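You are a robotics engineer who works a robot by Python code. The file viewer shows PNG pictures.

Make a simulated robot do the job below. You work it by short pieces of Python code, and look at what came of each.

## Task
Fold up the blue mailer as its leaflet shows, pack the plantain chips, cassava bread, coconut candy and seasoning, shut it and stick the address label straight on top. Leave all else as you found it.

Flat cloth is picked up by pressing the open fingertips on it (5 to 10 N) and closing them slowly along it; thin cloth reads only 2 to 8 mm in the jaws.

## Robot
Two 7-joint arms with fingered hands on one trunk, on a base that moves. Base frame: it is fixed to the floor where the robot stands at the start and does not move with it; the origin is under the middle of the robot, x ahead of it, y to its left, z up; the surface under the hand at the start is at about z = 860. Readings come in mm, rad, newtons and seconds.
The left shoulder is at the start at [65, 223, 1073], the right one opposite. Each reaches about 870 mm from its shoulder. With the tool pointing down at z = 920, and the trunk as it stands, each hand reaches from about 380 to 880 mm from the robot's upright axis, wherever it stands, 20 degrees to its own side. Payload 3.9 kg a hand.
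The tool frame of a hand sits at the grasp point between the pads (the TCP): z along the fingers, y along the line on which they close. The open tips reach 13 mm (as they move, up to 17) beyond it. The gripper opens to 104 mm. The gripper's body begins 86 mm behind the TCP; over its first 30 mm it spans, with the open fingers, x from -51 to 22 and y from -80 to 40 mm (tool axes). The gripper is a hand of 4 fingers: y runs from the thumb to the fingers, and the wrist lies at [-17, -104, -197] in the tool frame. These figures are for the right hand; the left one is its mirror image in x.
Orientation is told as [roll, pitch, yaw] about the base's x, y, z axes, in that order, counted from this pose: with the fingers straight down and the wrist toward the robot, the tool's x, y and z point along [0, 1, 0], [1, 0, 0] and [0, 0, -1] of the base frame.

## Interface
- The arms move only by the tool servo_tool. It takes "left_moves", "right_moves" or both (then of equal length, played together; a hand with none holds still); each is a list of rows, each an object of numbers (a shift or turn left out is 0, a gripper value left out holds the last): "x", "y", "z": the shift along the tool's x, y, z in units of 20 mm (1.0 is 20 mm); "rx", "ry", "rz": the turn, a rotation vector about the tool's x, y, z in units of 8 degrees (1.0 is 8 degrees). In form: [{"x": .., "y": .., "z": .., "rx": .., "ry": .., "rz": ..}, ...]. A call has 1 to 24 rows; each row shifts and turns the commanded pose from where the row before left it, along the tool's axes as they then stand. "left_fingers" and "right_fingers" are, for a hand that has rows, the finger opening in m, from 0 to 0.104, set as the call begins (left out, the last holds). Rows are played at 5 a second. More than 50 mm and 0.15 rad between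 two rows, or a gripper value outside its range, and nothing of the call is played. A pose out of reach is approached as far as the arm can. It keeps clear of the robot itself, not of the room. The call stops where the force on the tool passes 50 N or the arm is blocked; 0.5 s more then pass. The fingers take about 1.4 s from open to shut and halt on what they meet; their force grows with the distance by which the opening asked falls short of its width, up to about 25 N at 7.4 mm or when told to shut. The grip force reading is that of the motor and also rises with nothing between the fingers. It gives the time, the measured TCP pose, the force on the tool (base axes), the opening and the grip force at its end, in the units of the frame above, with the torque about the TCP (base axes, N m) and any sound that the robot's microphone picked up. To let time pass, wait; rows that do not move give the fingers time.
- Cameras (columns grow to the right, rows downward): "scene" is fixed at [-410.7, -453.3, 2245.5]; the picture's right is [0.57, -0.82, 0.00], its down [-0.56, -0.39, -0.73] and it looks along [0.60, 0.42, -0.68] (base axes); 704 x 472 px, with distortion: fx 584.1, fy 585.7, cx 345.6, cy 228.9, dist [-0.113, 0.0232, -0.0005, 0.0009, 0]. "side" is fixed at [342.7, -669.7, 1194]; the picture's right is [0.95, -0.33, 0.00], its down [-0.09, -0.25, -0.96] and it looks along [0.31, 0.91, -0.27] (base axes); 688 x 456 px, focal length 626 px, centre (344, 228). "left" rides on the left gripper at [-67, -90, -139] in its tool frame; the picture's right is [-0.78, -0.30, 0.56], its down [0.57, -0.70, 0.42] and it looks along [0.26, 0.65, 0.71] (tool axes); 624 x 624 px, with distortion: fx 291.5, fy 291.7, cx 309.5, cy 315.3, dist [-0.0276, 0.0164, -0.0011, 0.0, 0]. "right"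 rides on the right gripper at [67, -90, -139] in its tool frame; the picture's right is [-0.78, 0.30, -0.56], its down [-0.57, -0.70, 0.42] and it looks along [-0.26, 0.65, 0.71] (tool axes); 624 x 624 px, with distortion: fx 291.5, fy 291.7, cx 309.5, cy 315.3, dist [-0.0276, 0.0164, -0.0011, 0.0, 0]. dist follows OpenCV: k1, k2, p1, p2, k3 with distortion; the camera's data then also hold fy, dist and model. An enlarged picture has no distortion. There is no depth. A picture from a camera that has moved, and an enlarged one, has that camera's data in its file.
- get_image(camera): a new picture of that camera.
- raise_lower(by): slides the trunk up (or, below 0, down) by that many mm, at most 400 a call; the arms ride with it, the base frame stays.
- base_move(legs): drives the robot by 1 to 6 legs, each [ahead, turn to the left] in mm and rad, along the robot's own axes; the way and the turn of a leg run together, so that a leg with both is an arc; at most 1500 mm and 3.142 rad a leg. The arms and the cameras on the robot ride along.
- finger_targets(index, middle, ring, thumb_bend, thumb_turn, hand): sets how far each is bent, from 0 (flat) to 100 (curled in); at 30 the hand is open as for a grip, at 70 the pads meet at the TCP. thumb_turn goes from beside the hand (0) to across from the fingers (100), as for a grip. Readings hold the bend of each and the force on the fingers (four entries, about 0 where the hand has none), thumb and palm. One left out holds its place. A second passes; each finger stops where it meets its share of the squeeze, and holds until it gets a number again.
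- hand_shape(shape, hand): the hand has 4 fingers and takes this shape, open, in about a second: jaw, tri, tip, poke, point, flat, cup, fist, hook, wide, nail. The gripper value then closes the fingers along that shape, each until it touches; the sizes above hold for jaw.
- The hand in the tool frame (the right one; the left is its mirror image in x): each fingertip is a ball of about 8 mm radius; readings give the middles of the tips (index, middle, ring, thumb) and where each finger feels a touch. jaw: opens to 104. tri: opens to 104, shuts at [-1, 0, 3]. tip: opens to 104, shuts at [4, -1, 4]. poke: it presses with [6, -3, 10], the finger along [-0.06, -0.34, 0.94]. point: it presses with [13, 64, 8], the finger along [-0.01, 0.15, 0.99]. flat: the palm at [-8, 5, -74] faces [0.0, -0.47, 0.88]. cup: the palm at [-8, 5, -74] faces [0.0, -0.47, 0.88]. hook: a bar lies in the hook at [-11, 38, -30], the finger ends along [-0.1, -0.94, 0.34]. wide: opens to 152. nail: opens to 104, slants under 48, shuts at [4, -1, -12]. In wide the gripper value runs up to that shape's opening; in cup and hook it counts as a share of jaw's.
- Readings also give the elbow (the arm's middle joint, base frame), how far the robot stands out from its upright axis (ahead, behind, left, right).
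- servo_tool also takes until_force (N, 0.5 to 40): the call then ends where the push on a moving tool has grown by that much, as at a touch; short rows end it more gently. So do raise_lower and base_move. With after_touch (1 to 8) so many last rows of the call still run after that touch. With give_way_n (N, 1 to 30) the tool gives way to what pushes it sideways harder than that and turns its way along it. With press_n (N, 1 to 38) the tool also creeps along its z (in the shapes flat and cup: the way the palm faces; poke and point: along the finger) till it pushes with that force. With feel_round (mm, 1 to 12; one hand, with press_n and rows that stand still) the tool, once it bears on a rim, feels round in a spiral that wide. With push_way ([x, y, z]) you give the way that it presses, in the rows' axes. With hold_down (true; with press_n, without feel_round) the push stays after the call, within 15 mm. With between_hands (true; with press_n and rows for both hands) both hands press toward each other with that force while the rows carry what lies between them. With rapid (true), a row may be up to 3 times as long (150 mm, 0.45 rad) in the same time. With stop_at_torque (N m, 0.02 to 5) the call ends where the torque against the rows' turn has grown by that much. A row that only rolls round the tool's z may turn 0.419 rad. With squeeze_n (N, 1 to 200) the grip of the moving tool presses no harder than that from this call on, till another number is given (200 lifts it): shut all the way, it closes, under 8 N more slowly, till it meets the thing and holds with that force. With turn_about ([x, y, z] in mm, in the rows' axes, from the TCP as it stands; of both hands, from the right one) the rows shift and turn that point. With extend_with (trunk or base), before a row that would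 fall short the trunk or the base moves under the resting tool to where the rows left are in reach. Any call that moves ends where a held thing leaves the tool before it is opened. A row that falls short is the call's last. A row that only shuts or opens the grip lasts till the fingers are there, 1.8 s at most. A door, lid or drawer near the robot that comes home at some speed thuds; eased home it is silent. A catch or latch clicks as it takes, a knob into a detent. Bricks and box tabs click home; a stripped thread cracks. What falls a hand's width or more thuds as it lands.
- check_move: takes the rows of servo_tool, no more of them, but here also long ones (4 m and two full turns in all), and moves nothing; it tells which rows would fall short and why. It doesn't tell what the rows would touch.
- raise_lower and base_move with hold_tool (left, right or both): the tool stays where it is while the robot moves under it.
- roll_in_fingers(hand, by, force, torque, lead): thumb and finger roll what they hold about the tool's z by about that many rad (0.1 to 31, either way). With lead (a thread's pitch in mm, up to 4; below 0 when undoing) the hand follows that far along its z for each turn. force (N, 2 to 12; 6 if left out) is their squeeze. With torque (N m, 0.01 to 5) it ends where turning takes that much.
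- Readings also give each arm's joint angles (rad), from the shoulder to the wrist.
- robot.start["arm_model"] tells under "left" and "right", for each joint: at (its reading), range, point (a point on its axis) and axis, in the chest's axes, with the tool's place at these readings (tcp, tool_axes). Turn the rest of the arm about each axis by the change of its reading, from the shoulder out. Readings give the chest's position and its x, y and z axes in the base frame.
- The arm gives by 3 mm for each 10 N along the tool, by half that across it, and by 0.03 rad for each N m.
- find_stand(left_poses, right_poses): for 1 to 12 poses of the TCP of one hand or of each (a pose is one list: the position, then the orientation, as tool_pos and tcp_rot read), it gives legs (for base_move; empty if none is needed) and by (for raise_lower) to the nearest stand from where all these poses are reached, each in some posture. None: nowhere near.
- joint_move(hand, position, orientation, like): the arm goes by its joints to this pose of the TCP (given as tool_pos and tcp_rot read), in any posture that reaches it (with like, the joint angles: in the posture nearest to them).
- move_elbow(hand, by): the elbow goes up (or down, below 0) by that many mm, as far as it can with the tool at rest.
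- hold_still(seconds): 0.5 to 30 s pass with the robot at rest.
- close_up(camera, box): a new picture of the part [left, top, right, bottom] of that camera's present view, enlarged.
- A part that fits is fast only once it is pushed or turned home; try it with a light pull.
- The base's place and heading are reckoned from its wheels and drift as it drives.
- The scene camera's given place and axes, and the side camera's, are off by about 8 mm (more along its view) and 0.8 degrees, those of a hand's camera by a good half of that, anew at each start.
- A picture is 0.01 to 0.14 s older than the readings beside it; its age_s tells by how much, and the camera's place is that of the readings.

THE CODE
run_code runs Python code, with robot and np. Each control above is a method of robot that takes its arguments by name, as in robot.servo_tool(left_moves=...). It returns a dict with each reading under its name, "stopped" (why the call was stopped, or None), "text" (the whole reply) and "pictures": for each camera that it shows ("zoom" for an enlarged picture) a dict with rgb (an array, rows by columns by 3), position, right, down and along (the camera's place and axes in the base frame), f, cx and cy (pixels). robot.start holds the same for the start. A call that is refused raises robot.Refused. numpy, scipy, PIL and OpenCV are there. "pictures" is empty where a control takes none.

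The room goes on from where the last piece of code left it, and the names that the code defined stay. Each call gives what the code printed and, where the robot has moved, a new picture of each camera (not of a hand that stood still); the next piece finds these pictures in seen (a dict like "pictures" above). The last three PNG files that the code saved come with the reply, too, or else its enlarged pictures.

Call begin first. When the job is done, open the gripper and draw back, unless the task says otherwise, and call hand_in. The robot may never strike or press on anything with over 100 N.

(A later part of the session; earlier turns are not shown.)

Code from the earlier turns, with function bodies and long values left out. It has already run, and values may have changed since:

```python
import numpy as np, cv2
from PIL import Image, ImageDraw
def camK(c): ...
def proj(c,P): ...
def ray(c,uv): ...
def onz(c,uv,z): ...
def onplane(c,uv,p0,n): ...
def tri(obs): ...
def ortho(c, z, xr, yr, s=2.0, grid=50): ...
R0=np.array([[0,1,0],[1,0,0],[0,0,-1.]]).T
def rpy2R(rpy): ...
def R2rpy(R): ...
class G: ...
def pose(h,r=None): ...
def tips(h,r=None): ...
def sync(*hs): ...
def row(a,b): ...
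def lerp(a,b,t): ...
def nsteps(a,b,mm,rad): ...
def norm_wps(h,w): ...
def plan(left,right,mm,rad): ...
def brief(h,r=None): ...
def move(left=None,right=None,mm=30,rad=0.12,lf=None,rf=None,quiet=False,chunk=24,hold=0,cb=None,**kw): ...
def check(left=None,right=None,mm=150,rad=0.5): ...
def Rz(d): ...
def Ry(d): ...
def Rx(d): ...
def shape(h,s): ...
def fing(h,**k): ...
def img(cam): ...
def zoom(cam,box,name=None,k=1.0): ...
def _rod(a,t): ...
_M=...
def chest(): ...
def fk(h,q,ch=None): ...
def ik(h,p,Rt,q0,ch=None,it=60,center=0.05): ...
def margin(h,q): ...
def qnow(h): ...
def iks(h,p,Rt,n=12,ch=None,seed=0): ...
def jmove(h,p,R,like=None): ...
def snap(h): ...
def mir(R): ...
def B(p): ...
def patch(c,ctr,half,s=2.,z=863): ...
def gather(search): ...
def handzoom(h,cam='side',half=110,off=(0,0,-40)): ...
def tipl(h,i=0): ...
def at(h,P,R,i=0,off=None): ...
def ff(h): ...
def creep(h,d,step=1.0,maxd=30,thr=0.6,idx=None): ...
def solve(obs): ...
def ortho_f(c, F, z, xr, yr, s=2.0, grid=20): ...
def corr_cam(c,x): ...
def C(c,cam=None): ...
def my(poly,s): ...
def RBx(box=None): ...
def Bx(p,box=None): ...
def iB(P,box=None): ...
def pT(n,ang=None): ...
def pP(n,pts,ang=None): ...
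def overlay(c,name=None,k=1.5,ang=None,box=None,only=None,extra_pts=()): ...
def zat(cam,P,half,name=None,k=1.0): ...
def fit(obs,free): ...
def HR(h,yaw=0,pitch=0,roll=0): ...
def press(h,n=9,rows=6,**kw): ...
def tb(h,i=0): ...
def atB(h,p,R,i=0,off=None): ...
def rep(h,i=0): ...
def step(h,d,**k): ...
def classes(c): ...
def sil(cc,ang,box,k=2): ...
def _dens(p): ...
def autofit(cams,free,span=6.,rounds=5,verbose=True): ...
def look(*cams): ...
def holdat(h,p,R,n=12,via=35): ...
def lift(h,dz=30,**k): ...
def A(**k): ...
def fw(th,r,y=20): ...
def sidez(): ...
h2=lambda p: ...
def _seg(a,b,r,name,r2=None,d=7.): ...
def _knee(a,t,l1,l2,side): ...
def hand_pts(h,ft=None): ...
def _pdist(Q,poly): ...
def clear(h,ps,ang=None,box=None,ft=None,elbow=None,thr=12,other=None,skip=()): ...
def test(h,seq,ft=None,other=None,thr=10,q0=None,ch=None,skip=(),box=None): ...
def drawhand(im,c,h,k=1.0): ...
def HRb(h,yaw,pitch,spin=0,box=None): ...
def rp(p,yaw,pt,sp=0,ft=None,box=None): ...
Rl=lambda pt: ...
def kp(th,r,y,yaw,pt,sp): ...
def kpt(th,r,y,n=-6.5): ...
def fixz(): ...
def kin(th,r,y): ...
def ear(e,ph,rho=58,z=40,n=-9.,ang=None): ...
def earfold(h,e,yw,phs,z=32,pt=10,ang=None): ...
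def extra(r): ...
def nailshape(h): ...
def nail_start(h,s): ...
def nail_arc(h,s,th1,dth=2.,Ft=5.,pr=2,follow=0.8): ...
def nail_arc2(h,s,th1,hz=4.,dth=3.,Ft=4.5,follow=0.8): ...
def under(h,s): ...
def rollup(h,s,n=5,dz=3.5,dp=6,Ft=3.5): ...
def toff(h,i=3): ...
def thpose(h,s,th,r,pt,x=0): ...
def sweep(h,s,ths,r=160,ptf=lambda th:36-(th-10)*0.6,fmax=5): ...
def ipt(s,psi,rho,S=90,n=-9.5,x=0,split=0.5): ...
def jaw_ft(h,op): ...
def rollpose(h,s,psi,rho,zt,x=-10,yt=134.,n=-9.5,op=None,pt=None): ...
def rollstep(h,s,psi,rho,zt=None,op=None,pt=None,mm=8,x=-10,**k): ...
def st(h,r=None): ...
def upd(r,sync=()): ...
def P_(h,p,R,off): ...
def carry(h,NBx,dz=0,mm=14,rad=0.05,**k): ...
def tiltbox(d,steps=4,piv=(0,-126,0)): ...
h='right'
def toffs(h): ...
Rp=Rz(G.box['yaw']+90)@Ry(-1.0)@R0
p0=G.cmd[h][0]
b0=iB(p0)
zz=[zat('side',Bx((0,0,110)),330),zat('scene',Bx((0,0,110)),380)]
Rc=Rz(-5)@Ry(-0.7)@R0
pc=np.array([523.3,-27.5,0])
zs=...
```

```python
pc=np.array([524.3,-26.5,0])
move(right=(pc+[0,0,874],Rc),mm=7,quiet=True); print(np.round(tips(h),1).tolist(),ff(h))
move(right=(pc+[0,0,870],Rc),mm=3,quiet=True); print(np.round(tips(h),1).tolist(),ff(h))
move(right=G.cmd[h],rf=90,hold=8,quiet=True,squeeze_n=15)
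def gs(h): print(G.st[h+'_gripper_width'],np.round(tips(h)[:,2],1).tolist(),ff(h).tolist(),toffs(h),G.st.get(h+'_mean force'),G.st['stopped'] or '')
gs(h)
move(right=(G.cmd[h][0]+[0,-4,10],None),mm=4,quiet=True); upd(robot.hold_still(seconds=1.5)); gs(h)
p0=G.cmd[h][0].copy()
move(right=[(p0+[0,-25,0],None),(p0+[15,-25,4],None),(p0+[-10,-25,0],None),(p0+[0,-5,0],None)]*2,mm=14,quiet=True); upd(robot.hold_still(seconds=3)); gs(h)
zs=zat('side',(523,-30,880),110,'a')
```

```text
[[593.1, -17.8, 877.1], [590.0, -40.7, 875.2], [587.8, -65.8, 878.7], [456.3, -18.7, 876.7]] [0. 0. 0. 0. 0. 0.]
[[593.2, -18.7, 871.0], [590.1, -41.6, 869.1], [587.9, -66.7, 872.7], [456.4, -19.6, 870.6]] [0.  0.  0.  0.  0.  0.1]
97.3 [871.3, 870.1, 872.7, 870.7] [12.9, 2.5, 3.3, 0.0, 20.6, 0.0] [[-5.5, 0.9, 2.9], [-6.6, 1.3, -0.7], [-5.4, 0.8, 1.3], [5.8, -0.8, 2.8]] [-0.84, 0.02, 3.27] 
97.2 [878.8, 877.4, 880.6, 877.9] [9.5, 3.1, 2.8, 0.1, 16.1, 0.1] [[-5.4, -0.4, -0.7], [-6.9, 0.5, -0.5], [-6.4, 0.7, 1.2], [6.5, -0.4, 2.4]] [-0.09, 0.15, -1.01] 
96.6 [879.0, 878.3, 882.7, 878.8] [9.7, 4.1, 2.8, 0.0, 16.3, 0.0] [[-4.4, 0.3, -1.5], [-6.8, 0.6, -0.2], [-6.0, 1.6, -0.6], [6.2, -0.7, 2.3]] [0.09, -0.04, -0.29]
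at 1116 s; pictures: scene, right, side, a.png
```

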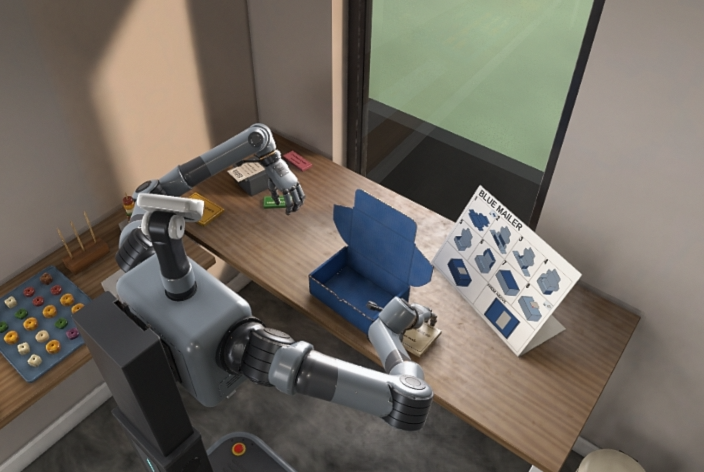

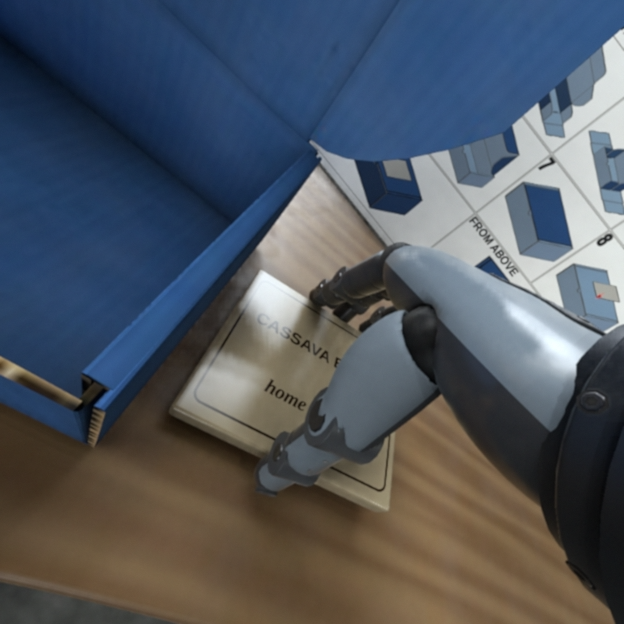

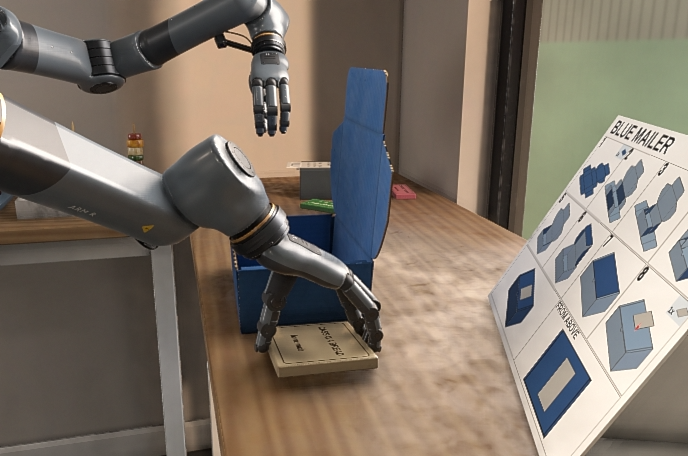

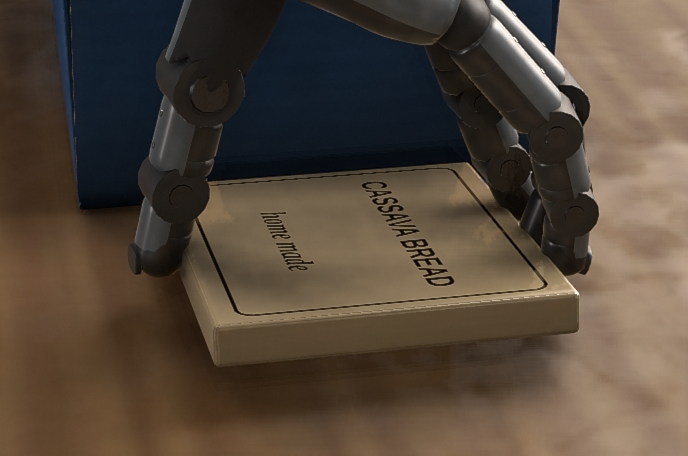

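```python
move(right=(pc+[0,-8,871.5],Rc),mm=3,quiet=True); gs(h)
move(right=G.cmd[h],rf=118,hold=5,quiet=True); gs(h)
cs=look('right'); ortho(C('right'),873,(430,630),(-130,70),3,20).save('b.png')
sync(h); Rc=Rz(-5)@Ry(-0.7)@Rx(-2.0)@R0
move(right=(np.array([pc[0],pc[1]-8,870.]),Rc),mm=3,quiet=True); gs(h)
creep(h,[0,0,-1],0.8,8,0.5); gs(h); print(pose(h)[0])
move(right=(G.cmd[h][0]+[0,0,1.5],None),quiet=True)
move(right=G.cmd[h],rf=90,hold=10,quiet=True,squeeze_n=6); gs(h)
upd(robot.hold_still(seconds=1)); gs(h)
zs=zat('side',(523,-30,880),110,'a')
```

```text
96.1 [874.4, 873.8, 876.5, 874.0] [10.1, 3.8, 3.9, 0.1, 16.7, 0.0] [[-5.4, 1.3, -1.7], [-6.3, 1.3, -1.3], [-3.1, 1.1, -3.9], [6.1, 0.5, 1.6]] None 
117.0 [882.2, 880.3, 883.1, 878.2] [0.1, 2.6, 0.0, 0.0, 0.0, 0.1] [None, [-0.8, 0.1, -5.9], None, None] [-0.22, -0.15, 3.51] 
116.7 [878.4, 877.1, 880.5, 874.6] [4.0, 12.5, 0.0, 0.1, 0.0, 0.0] [[-0.1, -1.4, -6.7], [-0.9, -0.4, -4.8], None, None] None 
116.7 [878.4, 877.1, 880.5, 874.6] [4.0, 12.5, 0.0, 0.1, 0.0, 0.0] [[-0.1, -1.4, -6.7], [-0.9, -0.4, -4.8], None, None] None 
[525.3 -33.6 874.4]
97.8 [880.0, 881.2, 882.4, 872.7] [8.2, 7.0, 2.9, 0.0, 3.1, 0.0] [[0.7, -0.1, -5.5], [-0.8, -0.0, -6.2], [4.9, 0.7, -7.7], [6.9, -0.1, 1.3]] [1.23, -0.16, 17.17] 
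97.8 [880.0, 881.2, 882.4, 872.7] [8.0, 7.1, 2.8, 0.0, 3.2, 0.0] [[0.3, -1.0, -5.3], [-0.2, -0.7, -7.3], [5.0, 1.2, -7.5], [6.8, -0.0, 1.8]] [-0.23, 0.25, 16.85]
at 1128 s; pictures: scene, right, side, b.png, a.png
```

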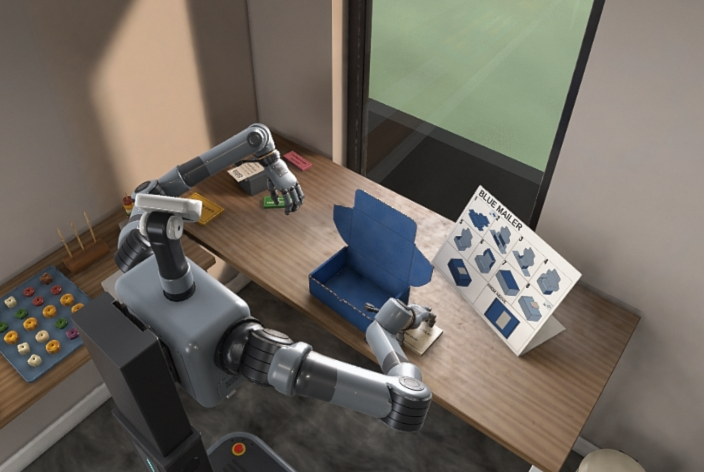

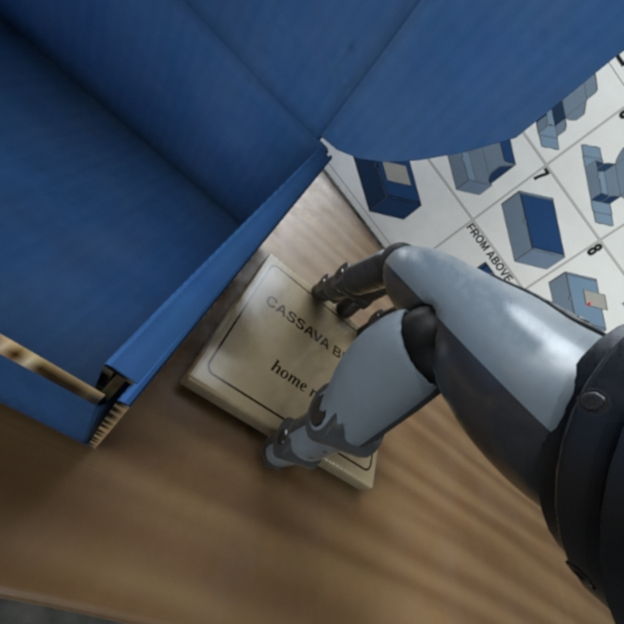

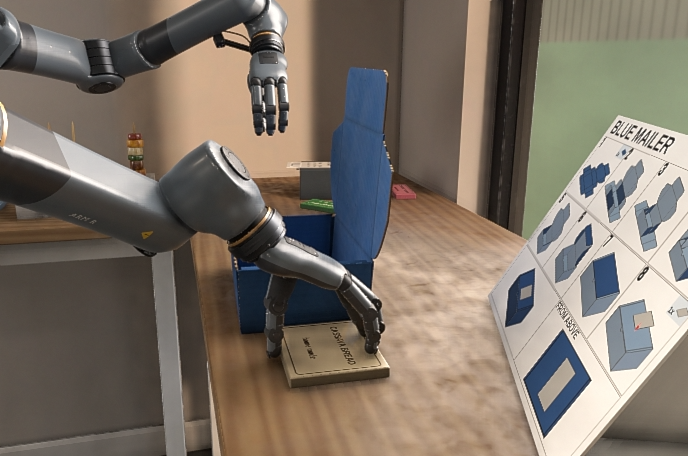

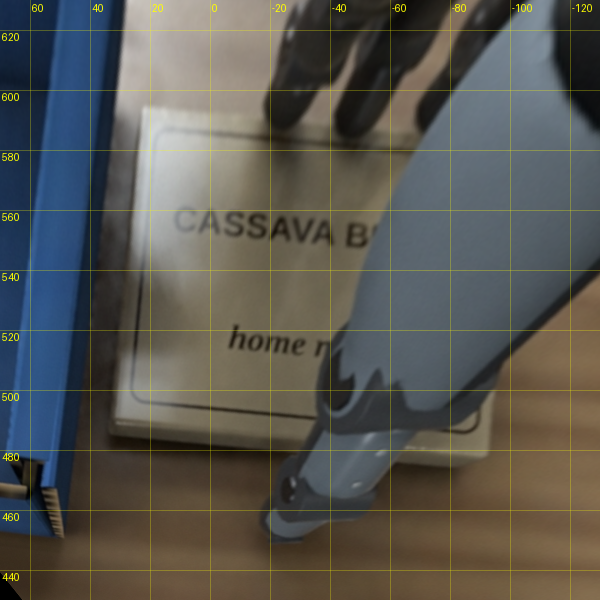

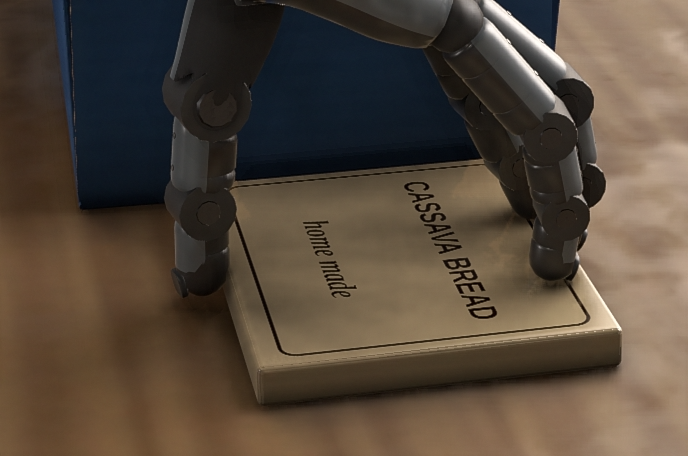

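```python
move(right=(G.cmd[h][0]+[0,0,14],None),mm=5,quiet=True); gs(h)
sync(h); move(right=(np.array([534,-36,905.]),Rc),rf=120,hold=3,mm=10,quiet=True); gs(h)
cs=look('right','side'); ortho(C('right'),874,(440,640),(-140,60),3,20).save('b.png')
zs=zat('side',(530,-35,873),110); ortho(C(zs),874,(440,640),(-140,60),3,20).save('c.png')
```

```text
97.9 [879.7, 880.0, 883.0, 877.9] [3.3, 2.5, 0.0, 0.0, 2.4, 0.0] [[-0.1, 1.8, -6.5], [2.1, 1.7, -7.7], None, [5.2, -0.3, -4.5]] None 
121.4 [904.0, 903.3, 907.2, 904.8] [0.1, 0.1, 0.0, 0.0, 0.1, 0.0] [None, None, None, None] [-0.01, -0.18, 0.07]
at 1130 s; pictures: scene, right, side, b.png, c.png
```

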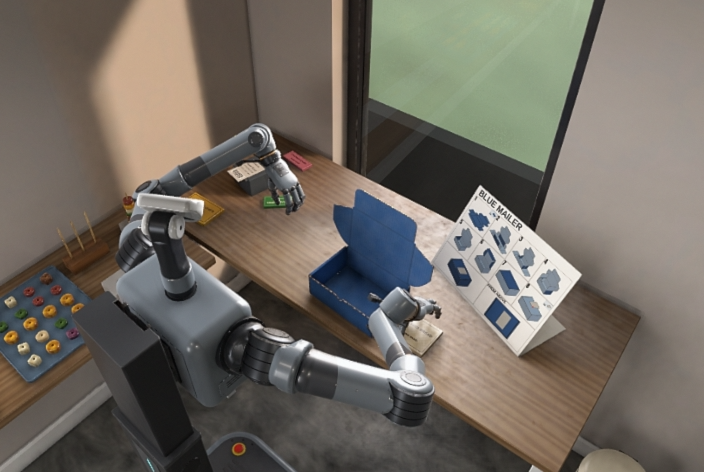

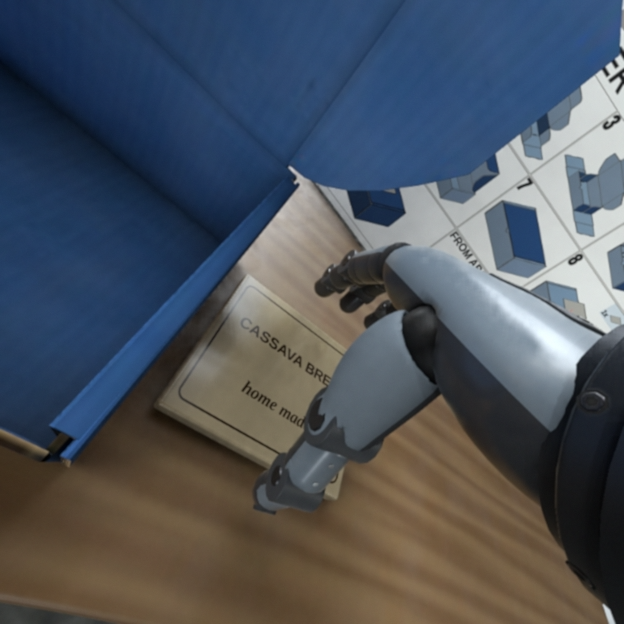

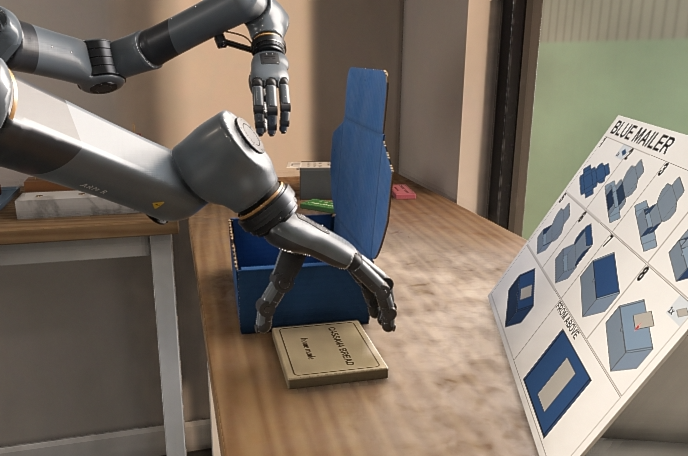

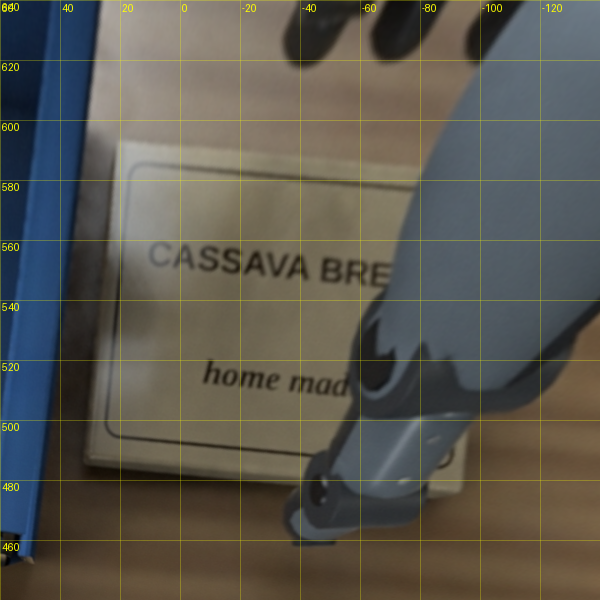

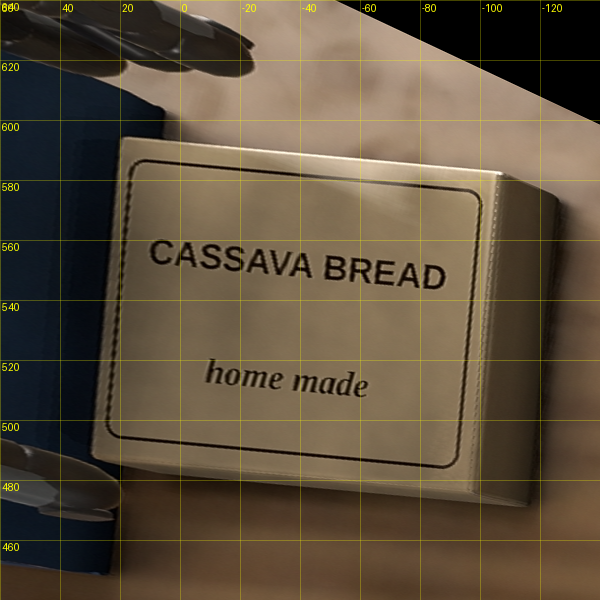

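```python
pc=np.array([534.3,-35.5,0])
for z in (890,882,877,873,870):
    move(right=(pc+[0,0,z],Rc),mm=8,quiet=True)
    if ff(h).max()>0.5: print('early',z); break
gs(h)
if ff(h).max()<0.5:
    creep(h,[0,0,-1],0.8,8,0.5); gs(h); print(pose(h)[0])
    move(right=(G.cmd[h][0]+[0,0,2.0],None),quiet=True)
    move(right=G.cmd[h],rf=90,hold=10,quiet=True,squeeze_n=6); gs(h)
    upd(robot.hold_still(seconds=1)); gs(h)
zs=zat('side',(533,-35,880),110,'a')
```

```text
121.2 [873.0, 871.9, 875.5, 871.8] [0.0, 0.0, 0.0, 0.0, 0.0, 0.1] [None, None, None, None] None 
121.2 [869.1, 868.0, 871.7, 867.3] [0.0, 1.3, 0.1, 0.0, 0.0, 0.0] [None, [4.0, 2.3, -9.6], None, None] None 
[536.2 -34.8 865.8]
108.4 [870.4, 869.7, 871.9, 869.3] [3.5, 0.5, 1.3, 0.0, 6.5, 0.0] [[-7.7, 1.2, 2.6], [-6.5, 0.2, -0.4], [-5.9, -0.6, 1.7], [8.1, -0.5, 3.2]] [-0.98, 0.05, 3.56] 
105.9 [870.9, 869.2, 872.4, 869.5] [3.5, 1.0, 1.3, 0.0, 6.7, 0.1] [[-7.9, 1.0, 2.6], [-4.9, -0.2, -0.9], [-6.4, 1.0, -0.1], [7.0, 0.4, 3.3]] [-1.31, -0.21, 3.8]
at 1140 s; pictures: scene, right, side, a.png
```

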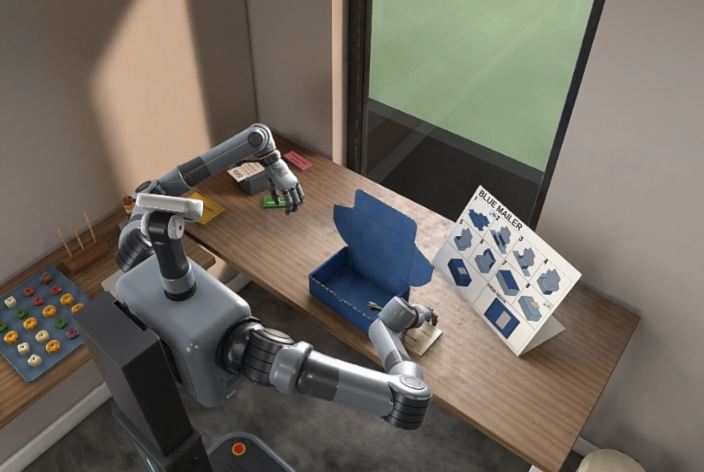

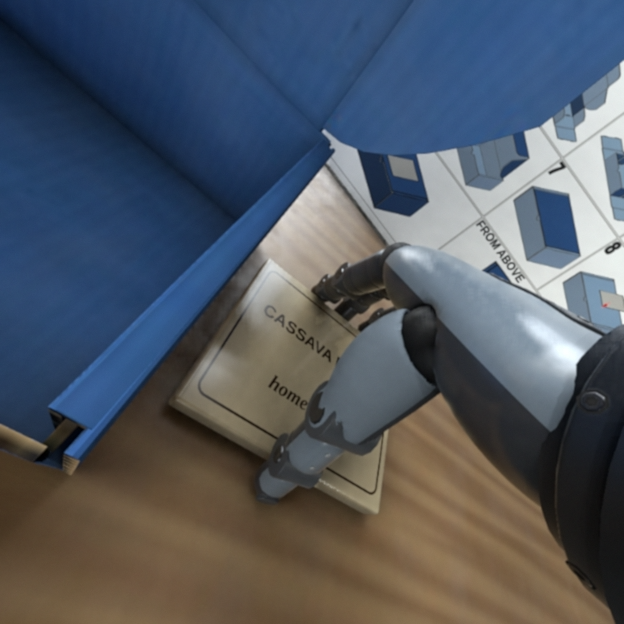

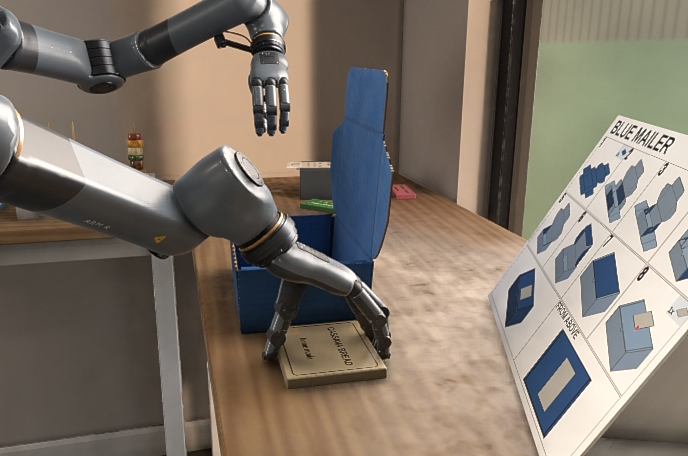

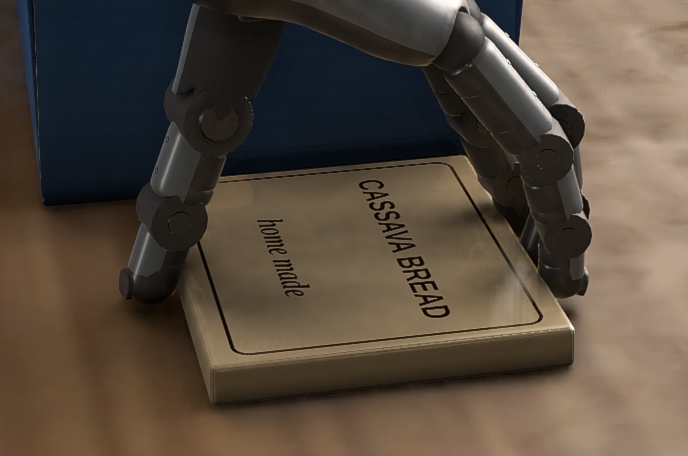

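```python
print(G.st['right_fingertips'],G.st['right_bend'])
move(right=(G.cmd[h][0]+[0,-2,10],None),mm=3,quiet=True)
for i in range(3): upd(robot.hold_still(seconds=2)); gs(h)
print(G.st['right_fingertips'],G.st['right_bend'])
zs=zat('side',(533,-35,880),110,'a')
```

```text
[[13.0, 62.7, 0.5], [-10.4, 61.2, 2.9], [-35.2, 60.6, 0.5], [-1.4, -62.2, -0.4]] [28.0, 29.0, 29.0, 21.0, 98.0]
107.6 [876.8, 875.5, 878.6, 876.1] [3.5, 1.2, 1.5, 0.0, 6.3, 0.0] [[-7.9, 0.7, 1.3], [-6.4, -0.5, -0.3], [-5.1, 0.3, 0.8], [8.0, -0.6, 4.9]] [0.16, -0.13, -0.89] 
109.3 [876.4, 875.5, 878.6, 875.9] [3.5, 1.1, 1.7, 0.0, 6.1, 0.0] [[-7.8, 0.7, 4.1], [-5.6, 0.6, -0.6], [-5.6, -0.1, 0.1], [7.8, -0.0, 5.2]] [0.08, -0.09, -0.89] 
109.4 [876.4, 875.7, 878.6, 875.9] [2.8, 1.3, 1.2, 0.0, 5.4, 0.0] [[-6.9, 1.0, 3.9], [-6.8, 0.9, -0.6], [-5.7, 0.7, 1.6], [7.7, 0.6, 4.9]] [0.16, 0.1, -0.57] 
[[13.0, 62.0, 1.2], [-11.2, 62.2, 2.7], [-35.2, 60.6, 0.5], [-1.0, -61.7, -0.3]] [30.0, 29.0, 29.0, 37.0, 98.0]
at 1147 s; pictures: scene, right, side, a.png
```

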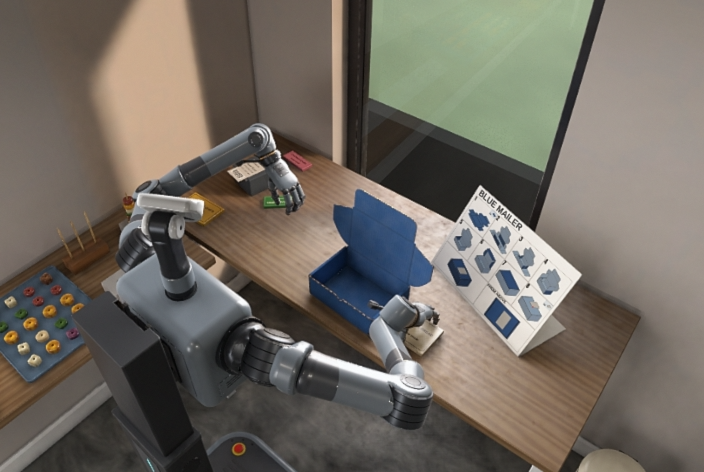

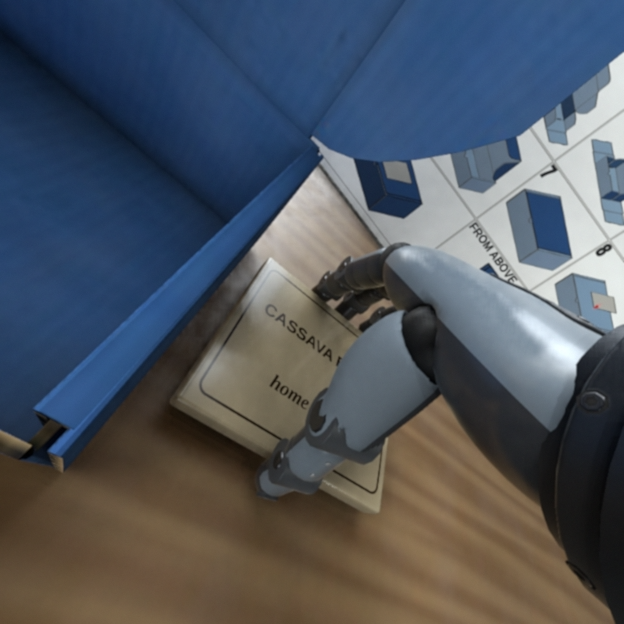

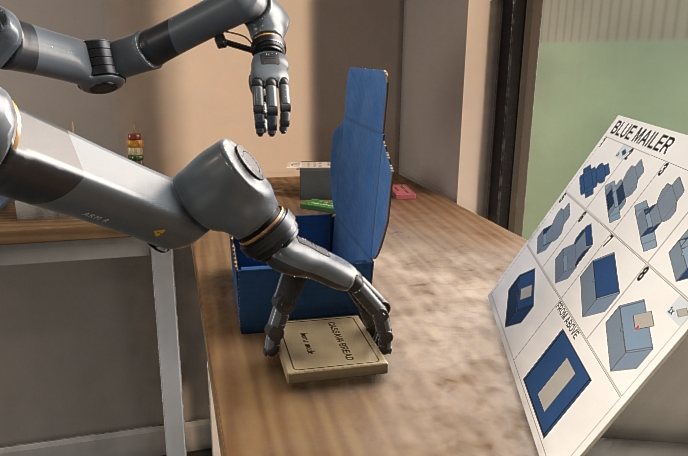

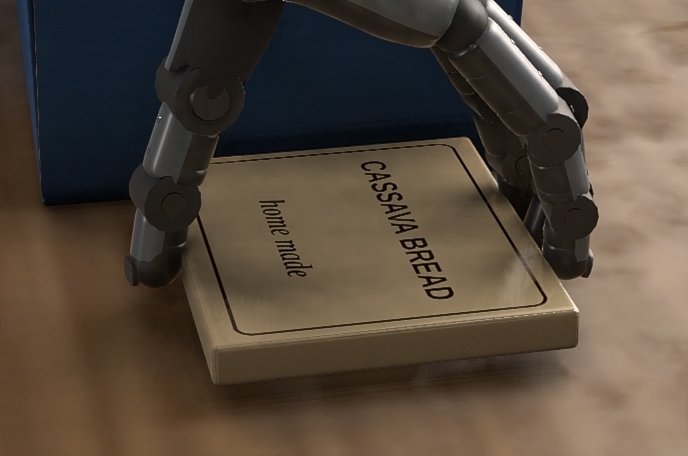

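```python
Rg=Rz(5)@Rc   # grip attitude at yaw 0
def gsr(h):
    p,R=pose(h); T=G.st.get(h+'_touch') or [None]*4
    print(G.st[h+'_gripper_width'],ff(h).tolist(),'edge above tips',[None if t is None else round(float(-(np.array(t)-tipl(h,i))[2]),1) for i,t in enumerate(T)],G.st.get(h+'_mean force'),G.st['stopped'] or '')
move(right=[(np.array([535,-75,882.]),Rc),(np.array([535,-75,882.]),Rz(40)@Rg)],mm=10,rad=0.07,quiet=True); gsr(h)
move(right=[(np.array([530,-60,882.]),Rz(G.box['yaw']+90)@Rg)],mm=10,rad=0.07,quiet=True); gsr(h)
upd(robot.hold_still(seconds=4)); gsr(h); print(qnow(h))
cs=look('right'); zs=zat('side',(533,-60,885),120,'a'); ortho(C('right'),886,(440,640),(-160,40),3,20).save('b.png')
```

```text
107.7 [2.7, 1.3, 1.6, 0.1, 5.5, 0.0] edge above tips [2.2, -0.0, 1.3, 5.4] None 
109.1 [2.3, 0.9, 1.9, 0.0, 5.2, 0.0] edge above tips [3.4, 1.6, 0.5, 5.8] None 
106.4 [3.2, 0.9, 1.9, 0.0, 6.1, 0.0] edge above tips [-3.3, 2.0, 0.3, 4.7] [0.11, -0.1, -0.76] 
[ 1.04   1.25  -1.262  1.44   2.257 -1.056 -1.447]
at 1157 s; pictures: scene, right, side, a.png, b.png
```

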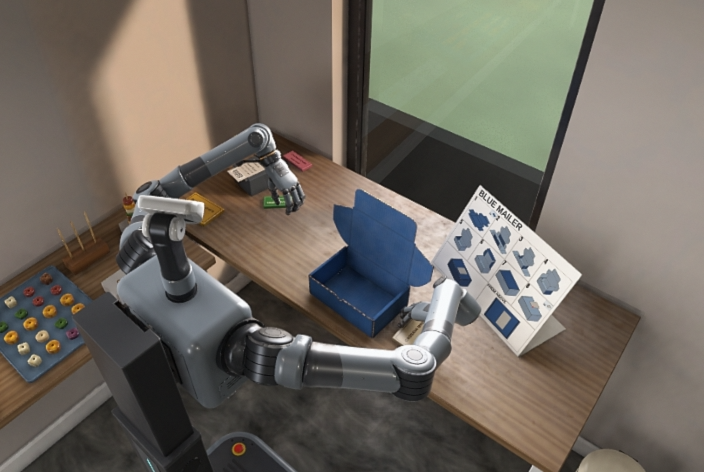

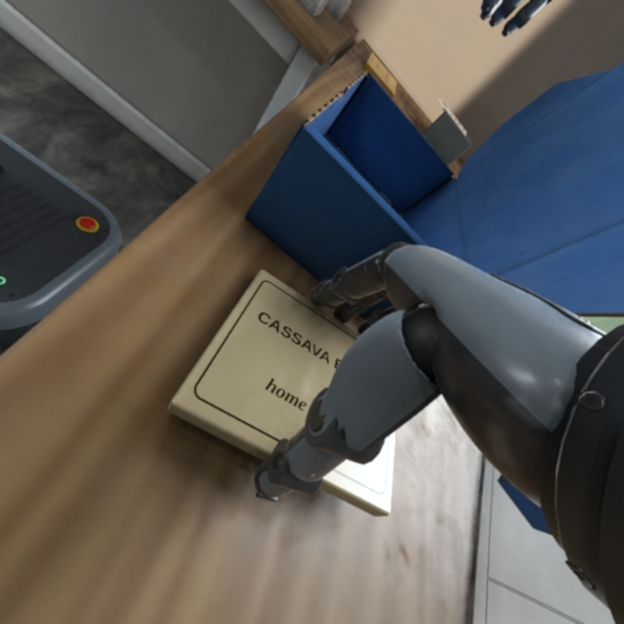

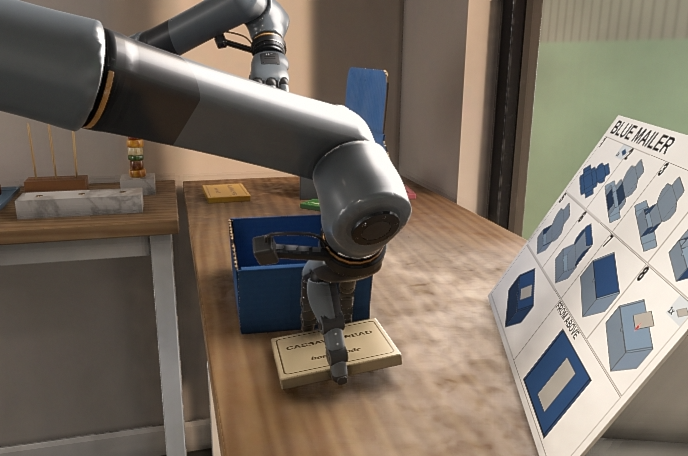

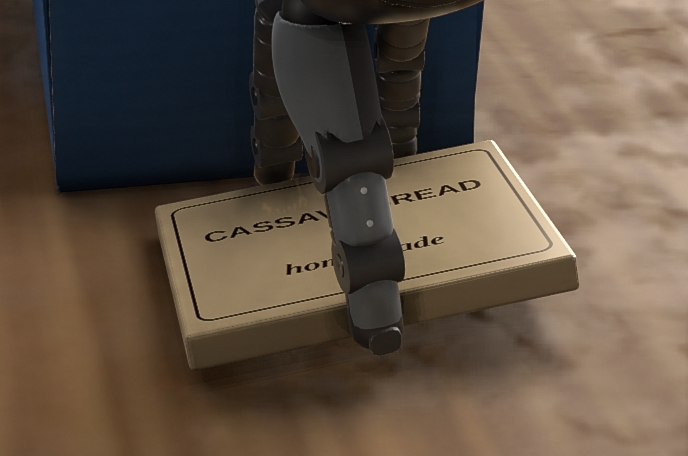

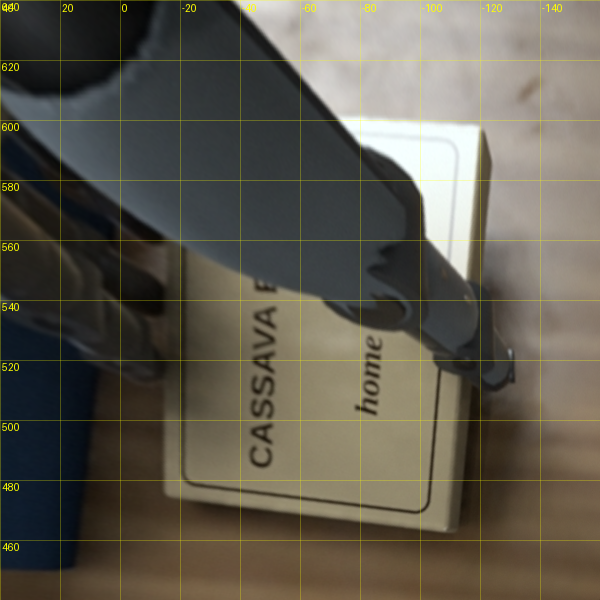

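```python
ims=[]
for i in range(3):
    z=zat('side',(533,-70,880),85); ims.append(Image.fromarray(z['rgb']).crop((0,100,688,456)))
    if i<2:
        for k in range(5): upd(robot.hold_still(seconds=1)); gsr(h)
W=Image.new('RGB',(688,356*3))
for i,im in enumerate(ims): W.paste(im,(0,356*i))
W.save('a.png'); print(G.st['right_fingertips'],G.st['right_bend'])
```

```text
106.6 [2.1, 1.4, 1.2, 0.0, 4.9, 0.1] edge above tips [-2.0, -1.3, -1.6, 4.0] [0.37, 0.19, -0.4] 
92.2 [1.7, 0.0, 0.0, 0.1, 2.5, 0.0] edge above tips [-6.0, None, None, -6.8] [-0.52, -0.34, 2.79] 
92.9 [1.7, 0.0, 0.1, 0.1, 2.8, 0.0] edge above tips [-7.0, None, None, -7.2] [-0.34, -0.52, 4.52] 
92.9 [1.7, 0.0, 0.0, 0.0, 2.8, 0.0] edge above tips [-6.9, None, None, -6.5] [-0.04, -0.25, 4.67] 
92.9 [1.7, 0.0, 0.0, 0.0, 2.8, 0.0] edge above tips [-7.0, None, None, -6.0] [-0.3, -0.32, 4.39] 
92.9 [1.7, 0.0, 0.0, 0.0, 2.6, 0.0] edge above tips [-7.5, None, None, -6.4] [-0.2, -0.43, 4.43] 
92.9 [1.7, 0.0, 0.0, 0.0, 2.6, 0.1] edge above tips [-7.1, None, None, -6.1] [0.0, -0.45, 4.6] 
92.9 [1.6, 0.0, 0.0, 0.0, 2.8, 0.1] edge above tips [-6.6, None, None, -6.6] [-0.29, -0.45, 4.24] 
92.9 [1.7, 0.1, 0.1, 0.0, 2.9, 0.0] edge above tips [-7.4, None, None, -6.3] [-0.18, -0.49, 4.55] 
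92.9 [1.6, 0.1, 0.1, 0.0, 2.8, 0.0] edge above tips [-7.1, None, None, -6.9] [-0.2, -0.75, 4.16] 
[[11.3, 45.4, 5.8], [-11.5, 53.6, 3.7], [-35.0, 57.6, 0.9], [-0.6, -49.7, 4.3]] [37.0, 35.0, 32.0, 34.0, 99.0]
at 1167 s; pictures: scene, right, side, a.png
```

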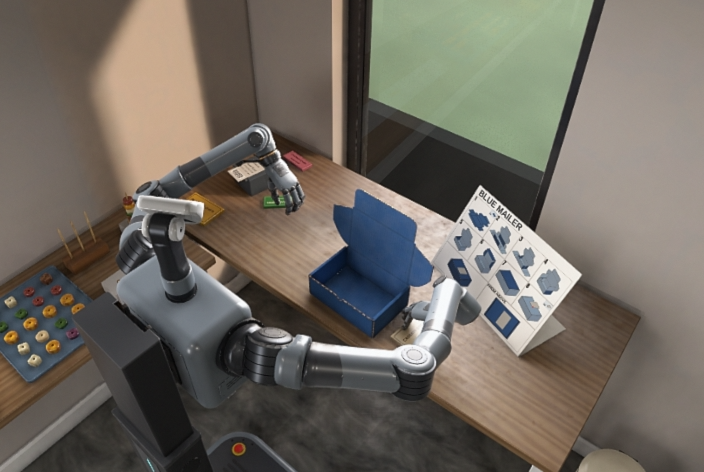

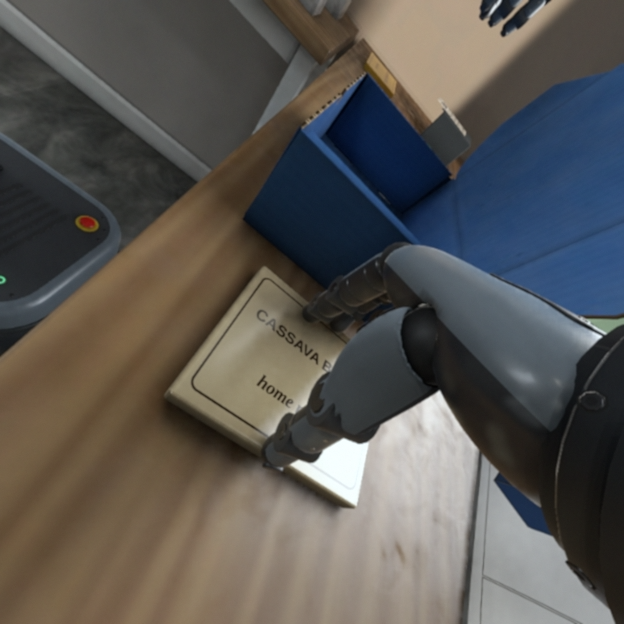

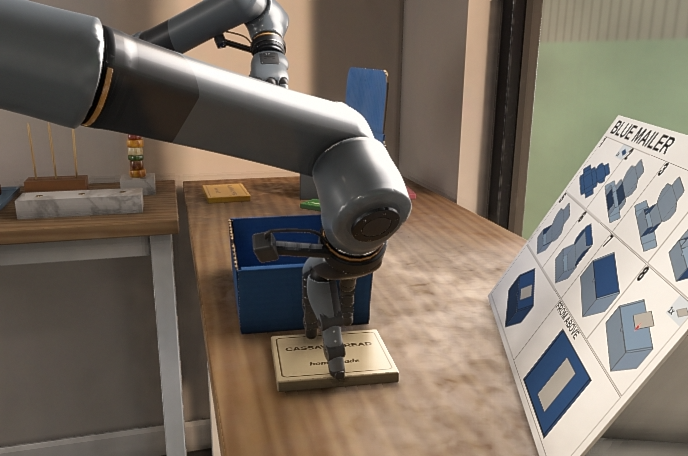

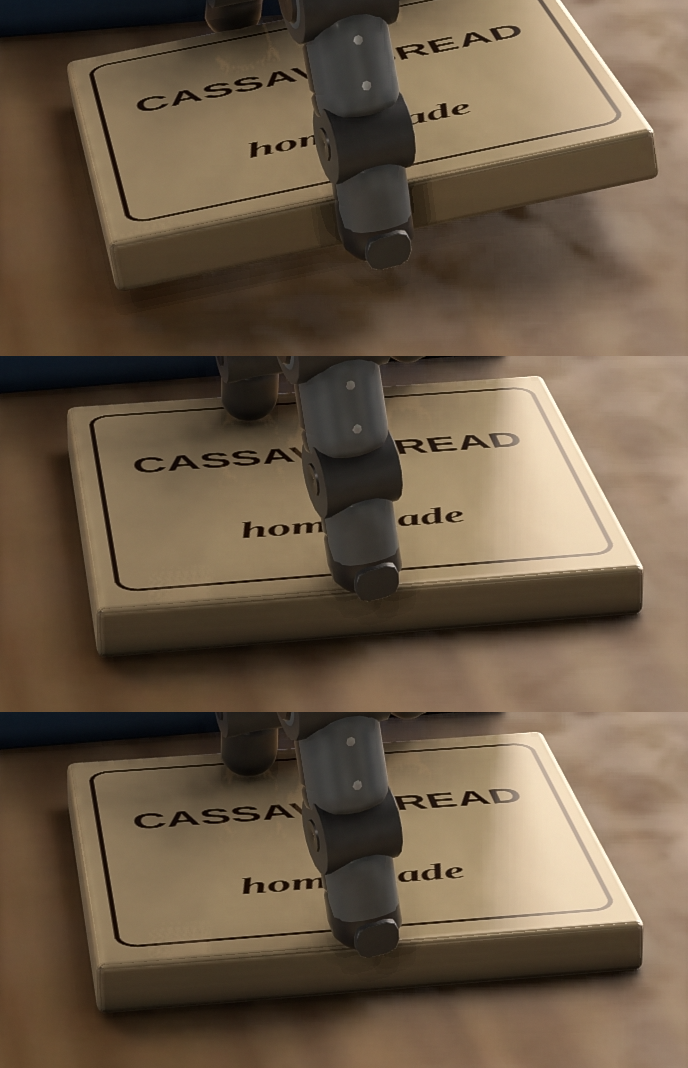

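```python
G.mishaps.append('cassava bread settled out of the grip once more from ~1 cm during a hold test')
sync(h); move(right=(G.cmd[h][0]+[0,0,30],None),mm=8,quiet=True)
move(right=G.cmd[h],rf=120,hold=2,quiet=True,squeeze_n=200)
for b,tb_ in ((20,20),(24,25),(27,30),(30,34),(30.5,34.5),(24,38)):
    fing(h,index=b,middle=b,ring=b,thumb_bend=tb_,thumb_turn=100); upd(robot.hold_still(seconds=0.5)); print(b,tb_,G.st['right_fingertips'],G.st['right_bend'])
fing(h,thumb_bend=22)
cs=look('right','side','left'); ortho(C('right'),874,(440,640),(-160,40),3,20).save('b.png')
zs=zat('side',(530,-60,873),110); ortho(C(zs),874,(440,640),(-160,40),3,20).save('c.png')
```

```text
**  1168.2 {'stopped in row 3 (right hand)': 'the held thing left the tool; the commanded pose is now the measured one'} []
20 20 [[14.1, 73.4, -3.9], [-10.6, 77.1, 1.1], [-36.6, 73.5, -5.1], [-0.1, -68.2, -1.9]] [20.0, 20.0, 20.0, 16.0, 97.0]
24 25 [[13.1, 68.2, -1.2], [-10.9, 69.7, 2.1], [-36.0, 67.8, -3.3], [0.5, -64.2, -0.8]] [24.0, 24.0, 24.0, 23.0, 97.0]
27 30 [[13.1, 63.9, 0.2], [-11.3, 64.9, 3.6], [-34.9, 63.8, -0.5], [0.6, -59.6, 1.4]] [26.0, 27.0, 27.0, 26.0, 97.0]
30 34 [[12.3, 59.3, 2.4], [-10.8, 61.2, 4.1], [-35.5, 59.7, -0.4], [-0.1, -55.0, 3.6]] [31.0, 30.0, 30.0, 35.0, 98.0]
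30.5 34.5 [[12.3, 59.3, 2.4], [-10.8, 61.2, 4.1], [-35.5, 59.7, -0.4], [-0.1, -55.0, 3.6]] [31.0, 30.0, 30.0, 35.0, 98.0]
24 38 [[12.6, 66.1, 0.8], [-11.2, 70.5, 2.1], [-35.5, 68.1, -3.5], [0.1, -49.7, 2.7]] [24.0, 24.0, 24.0, 37.0, 98.0]
at 1179 s; pictures: scene, right, side, b.png, c.png
```

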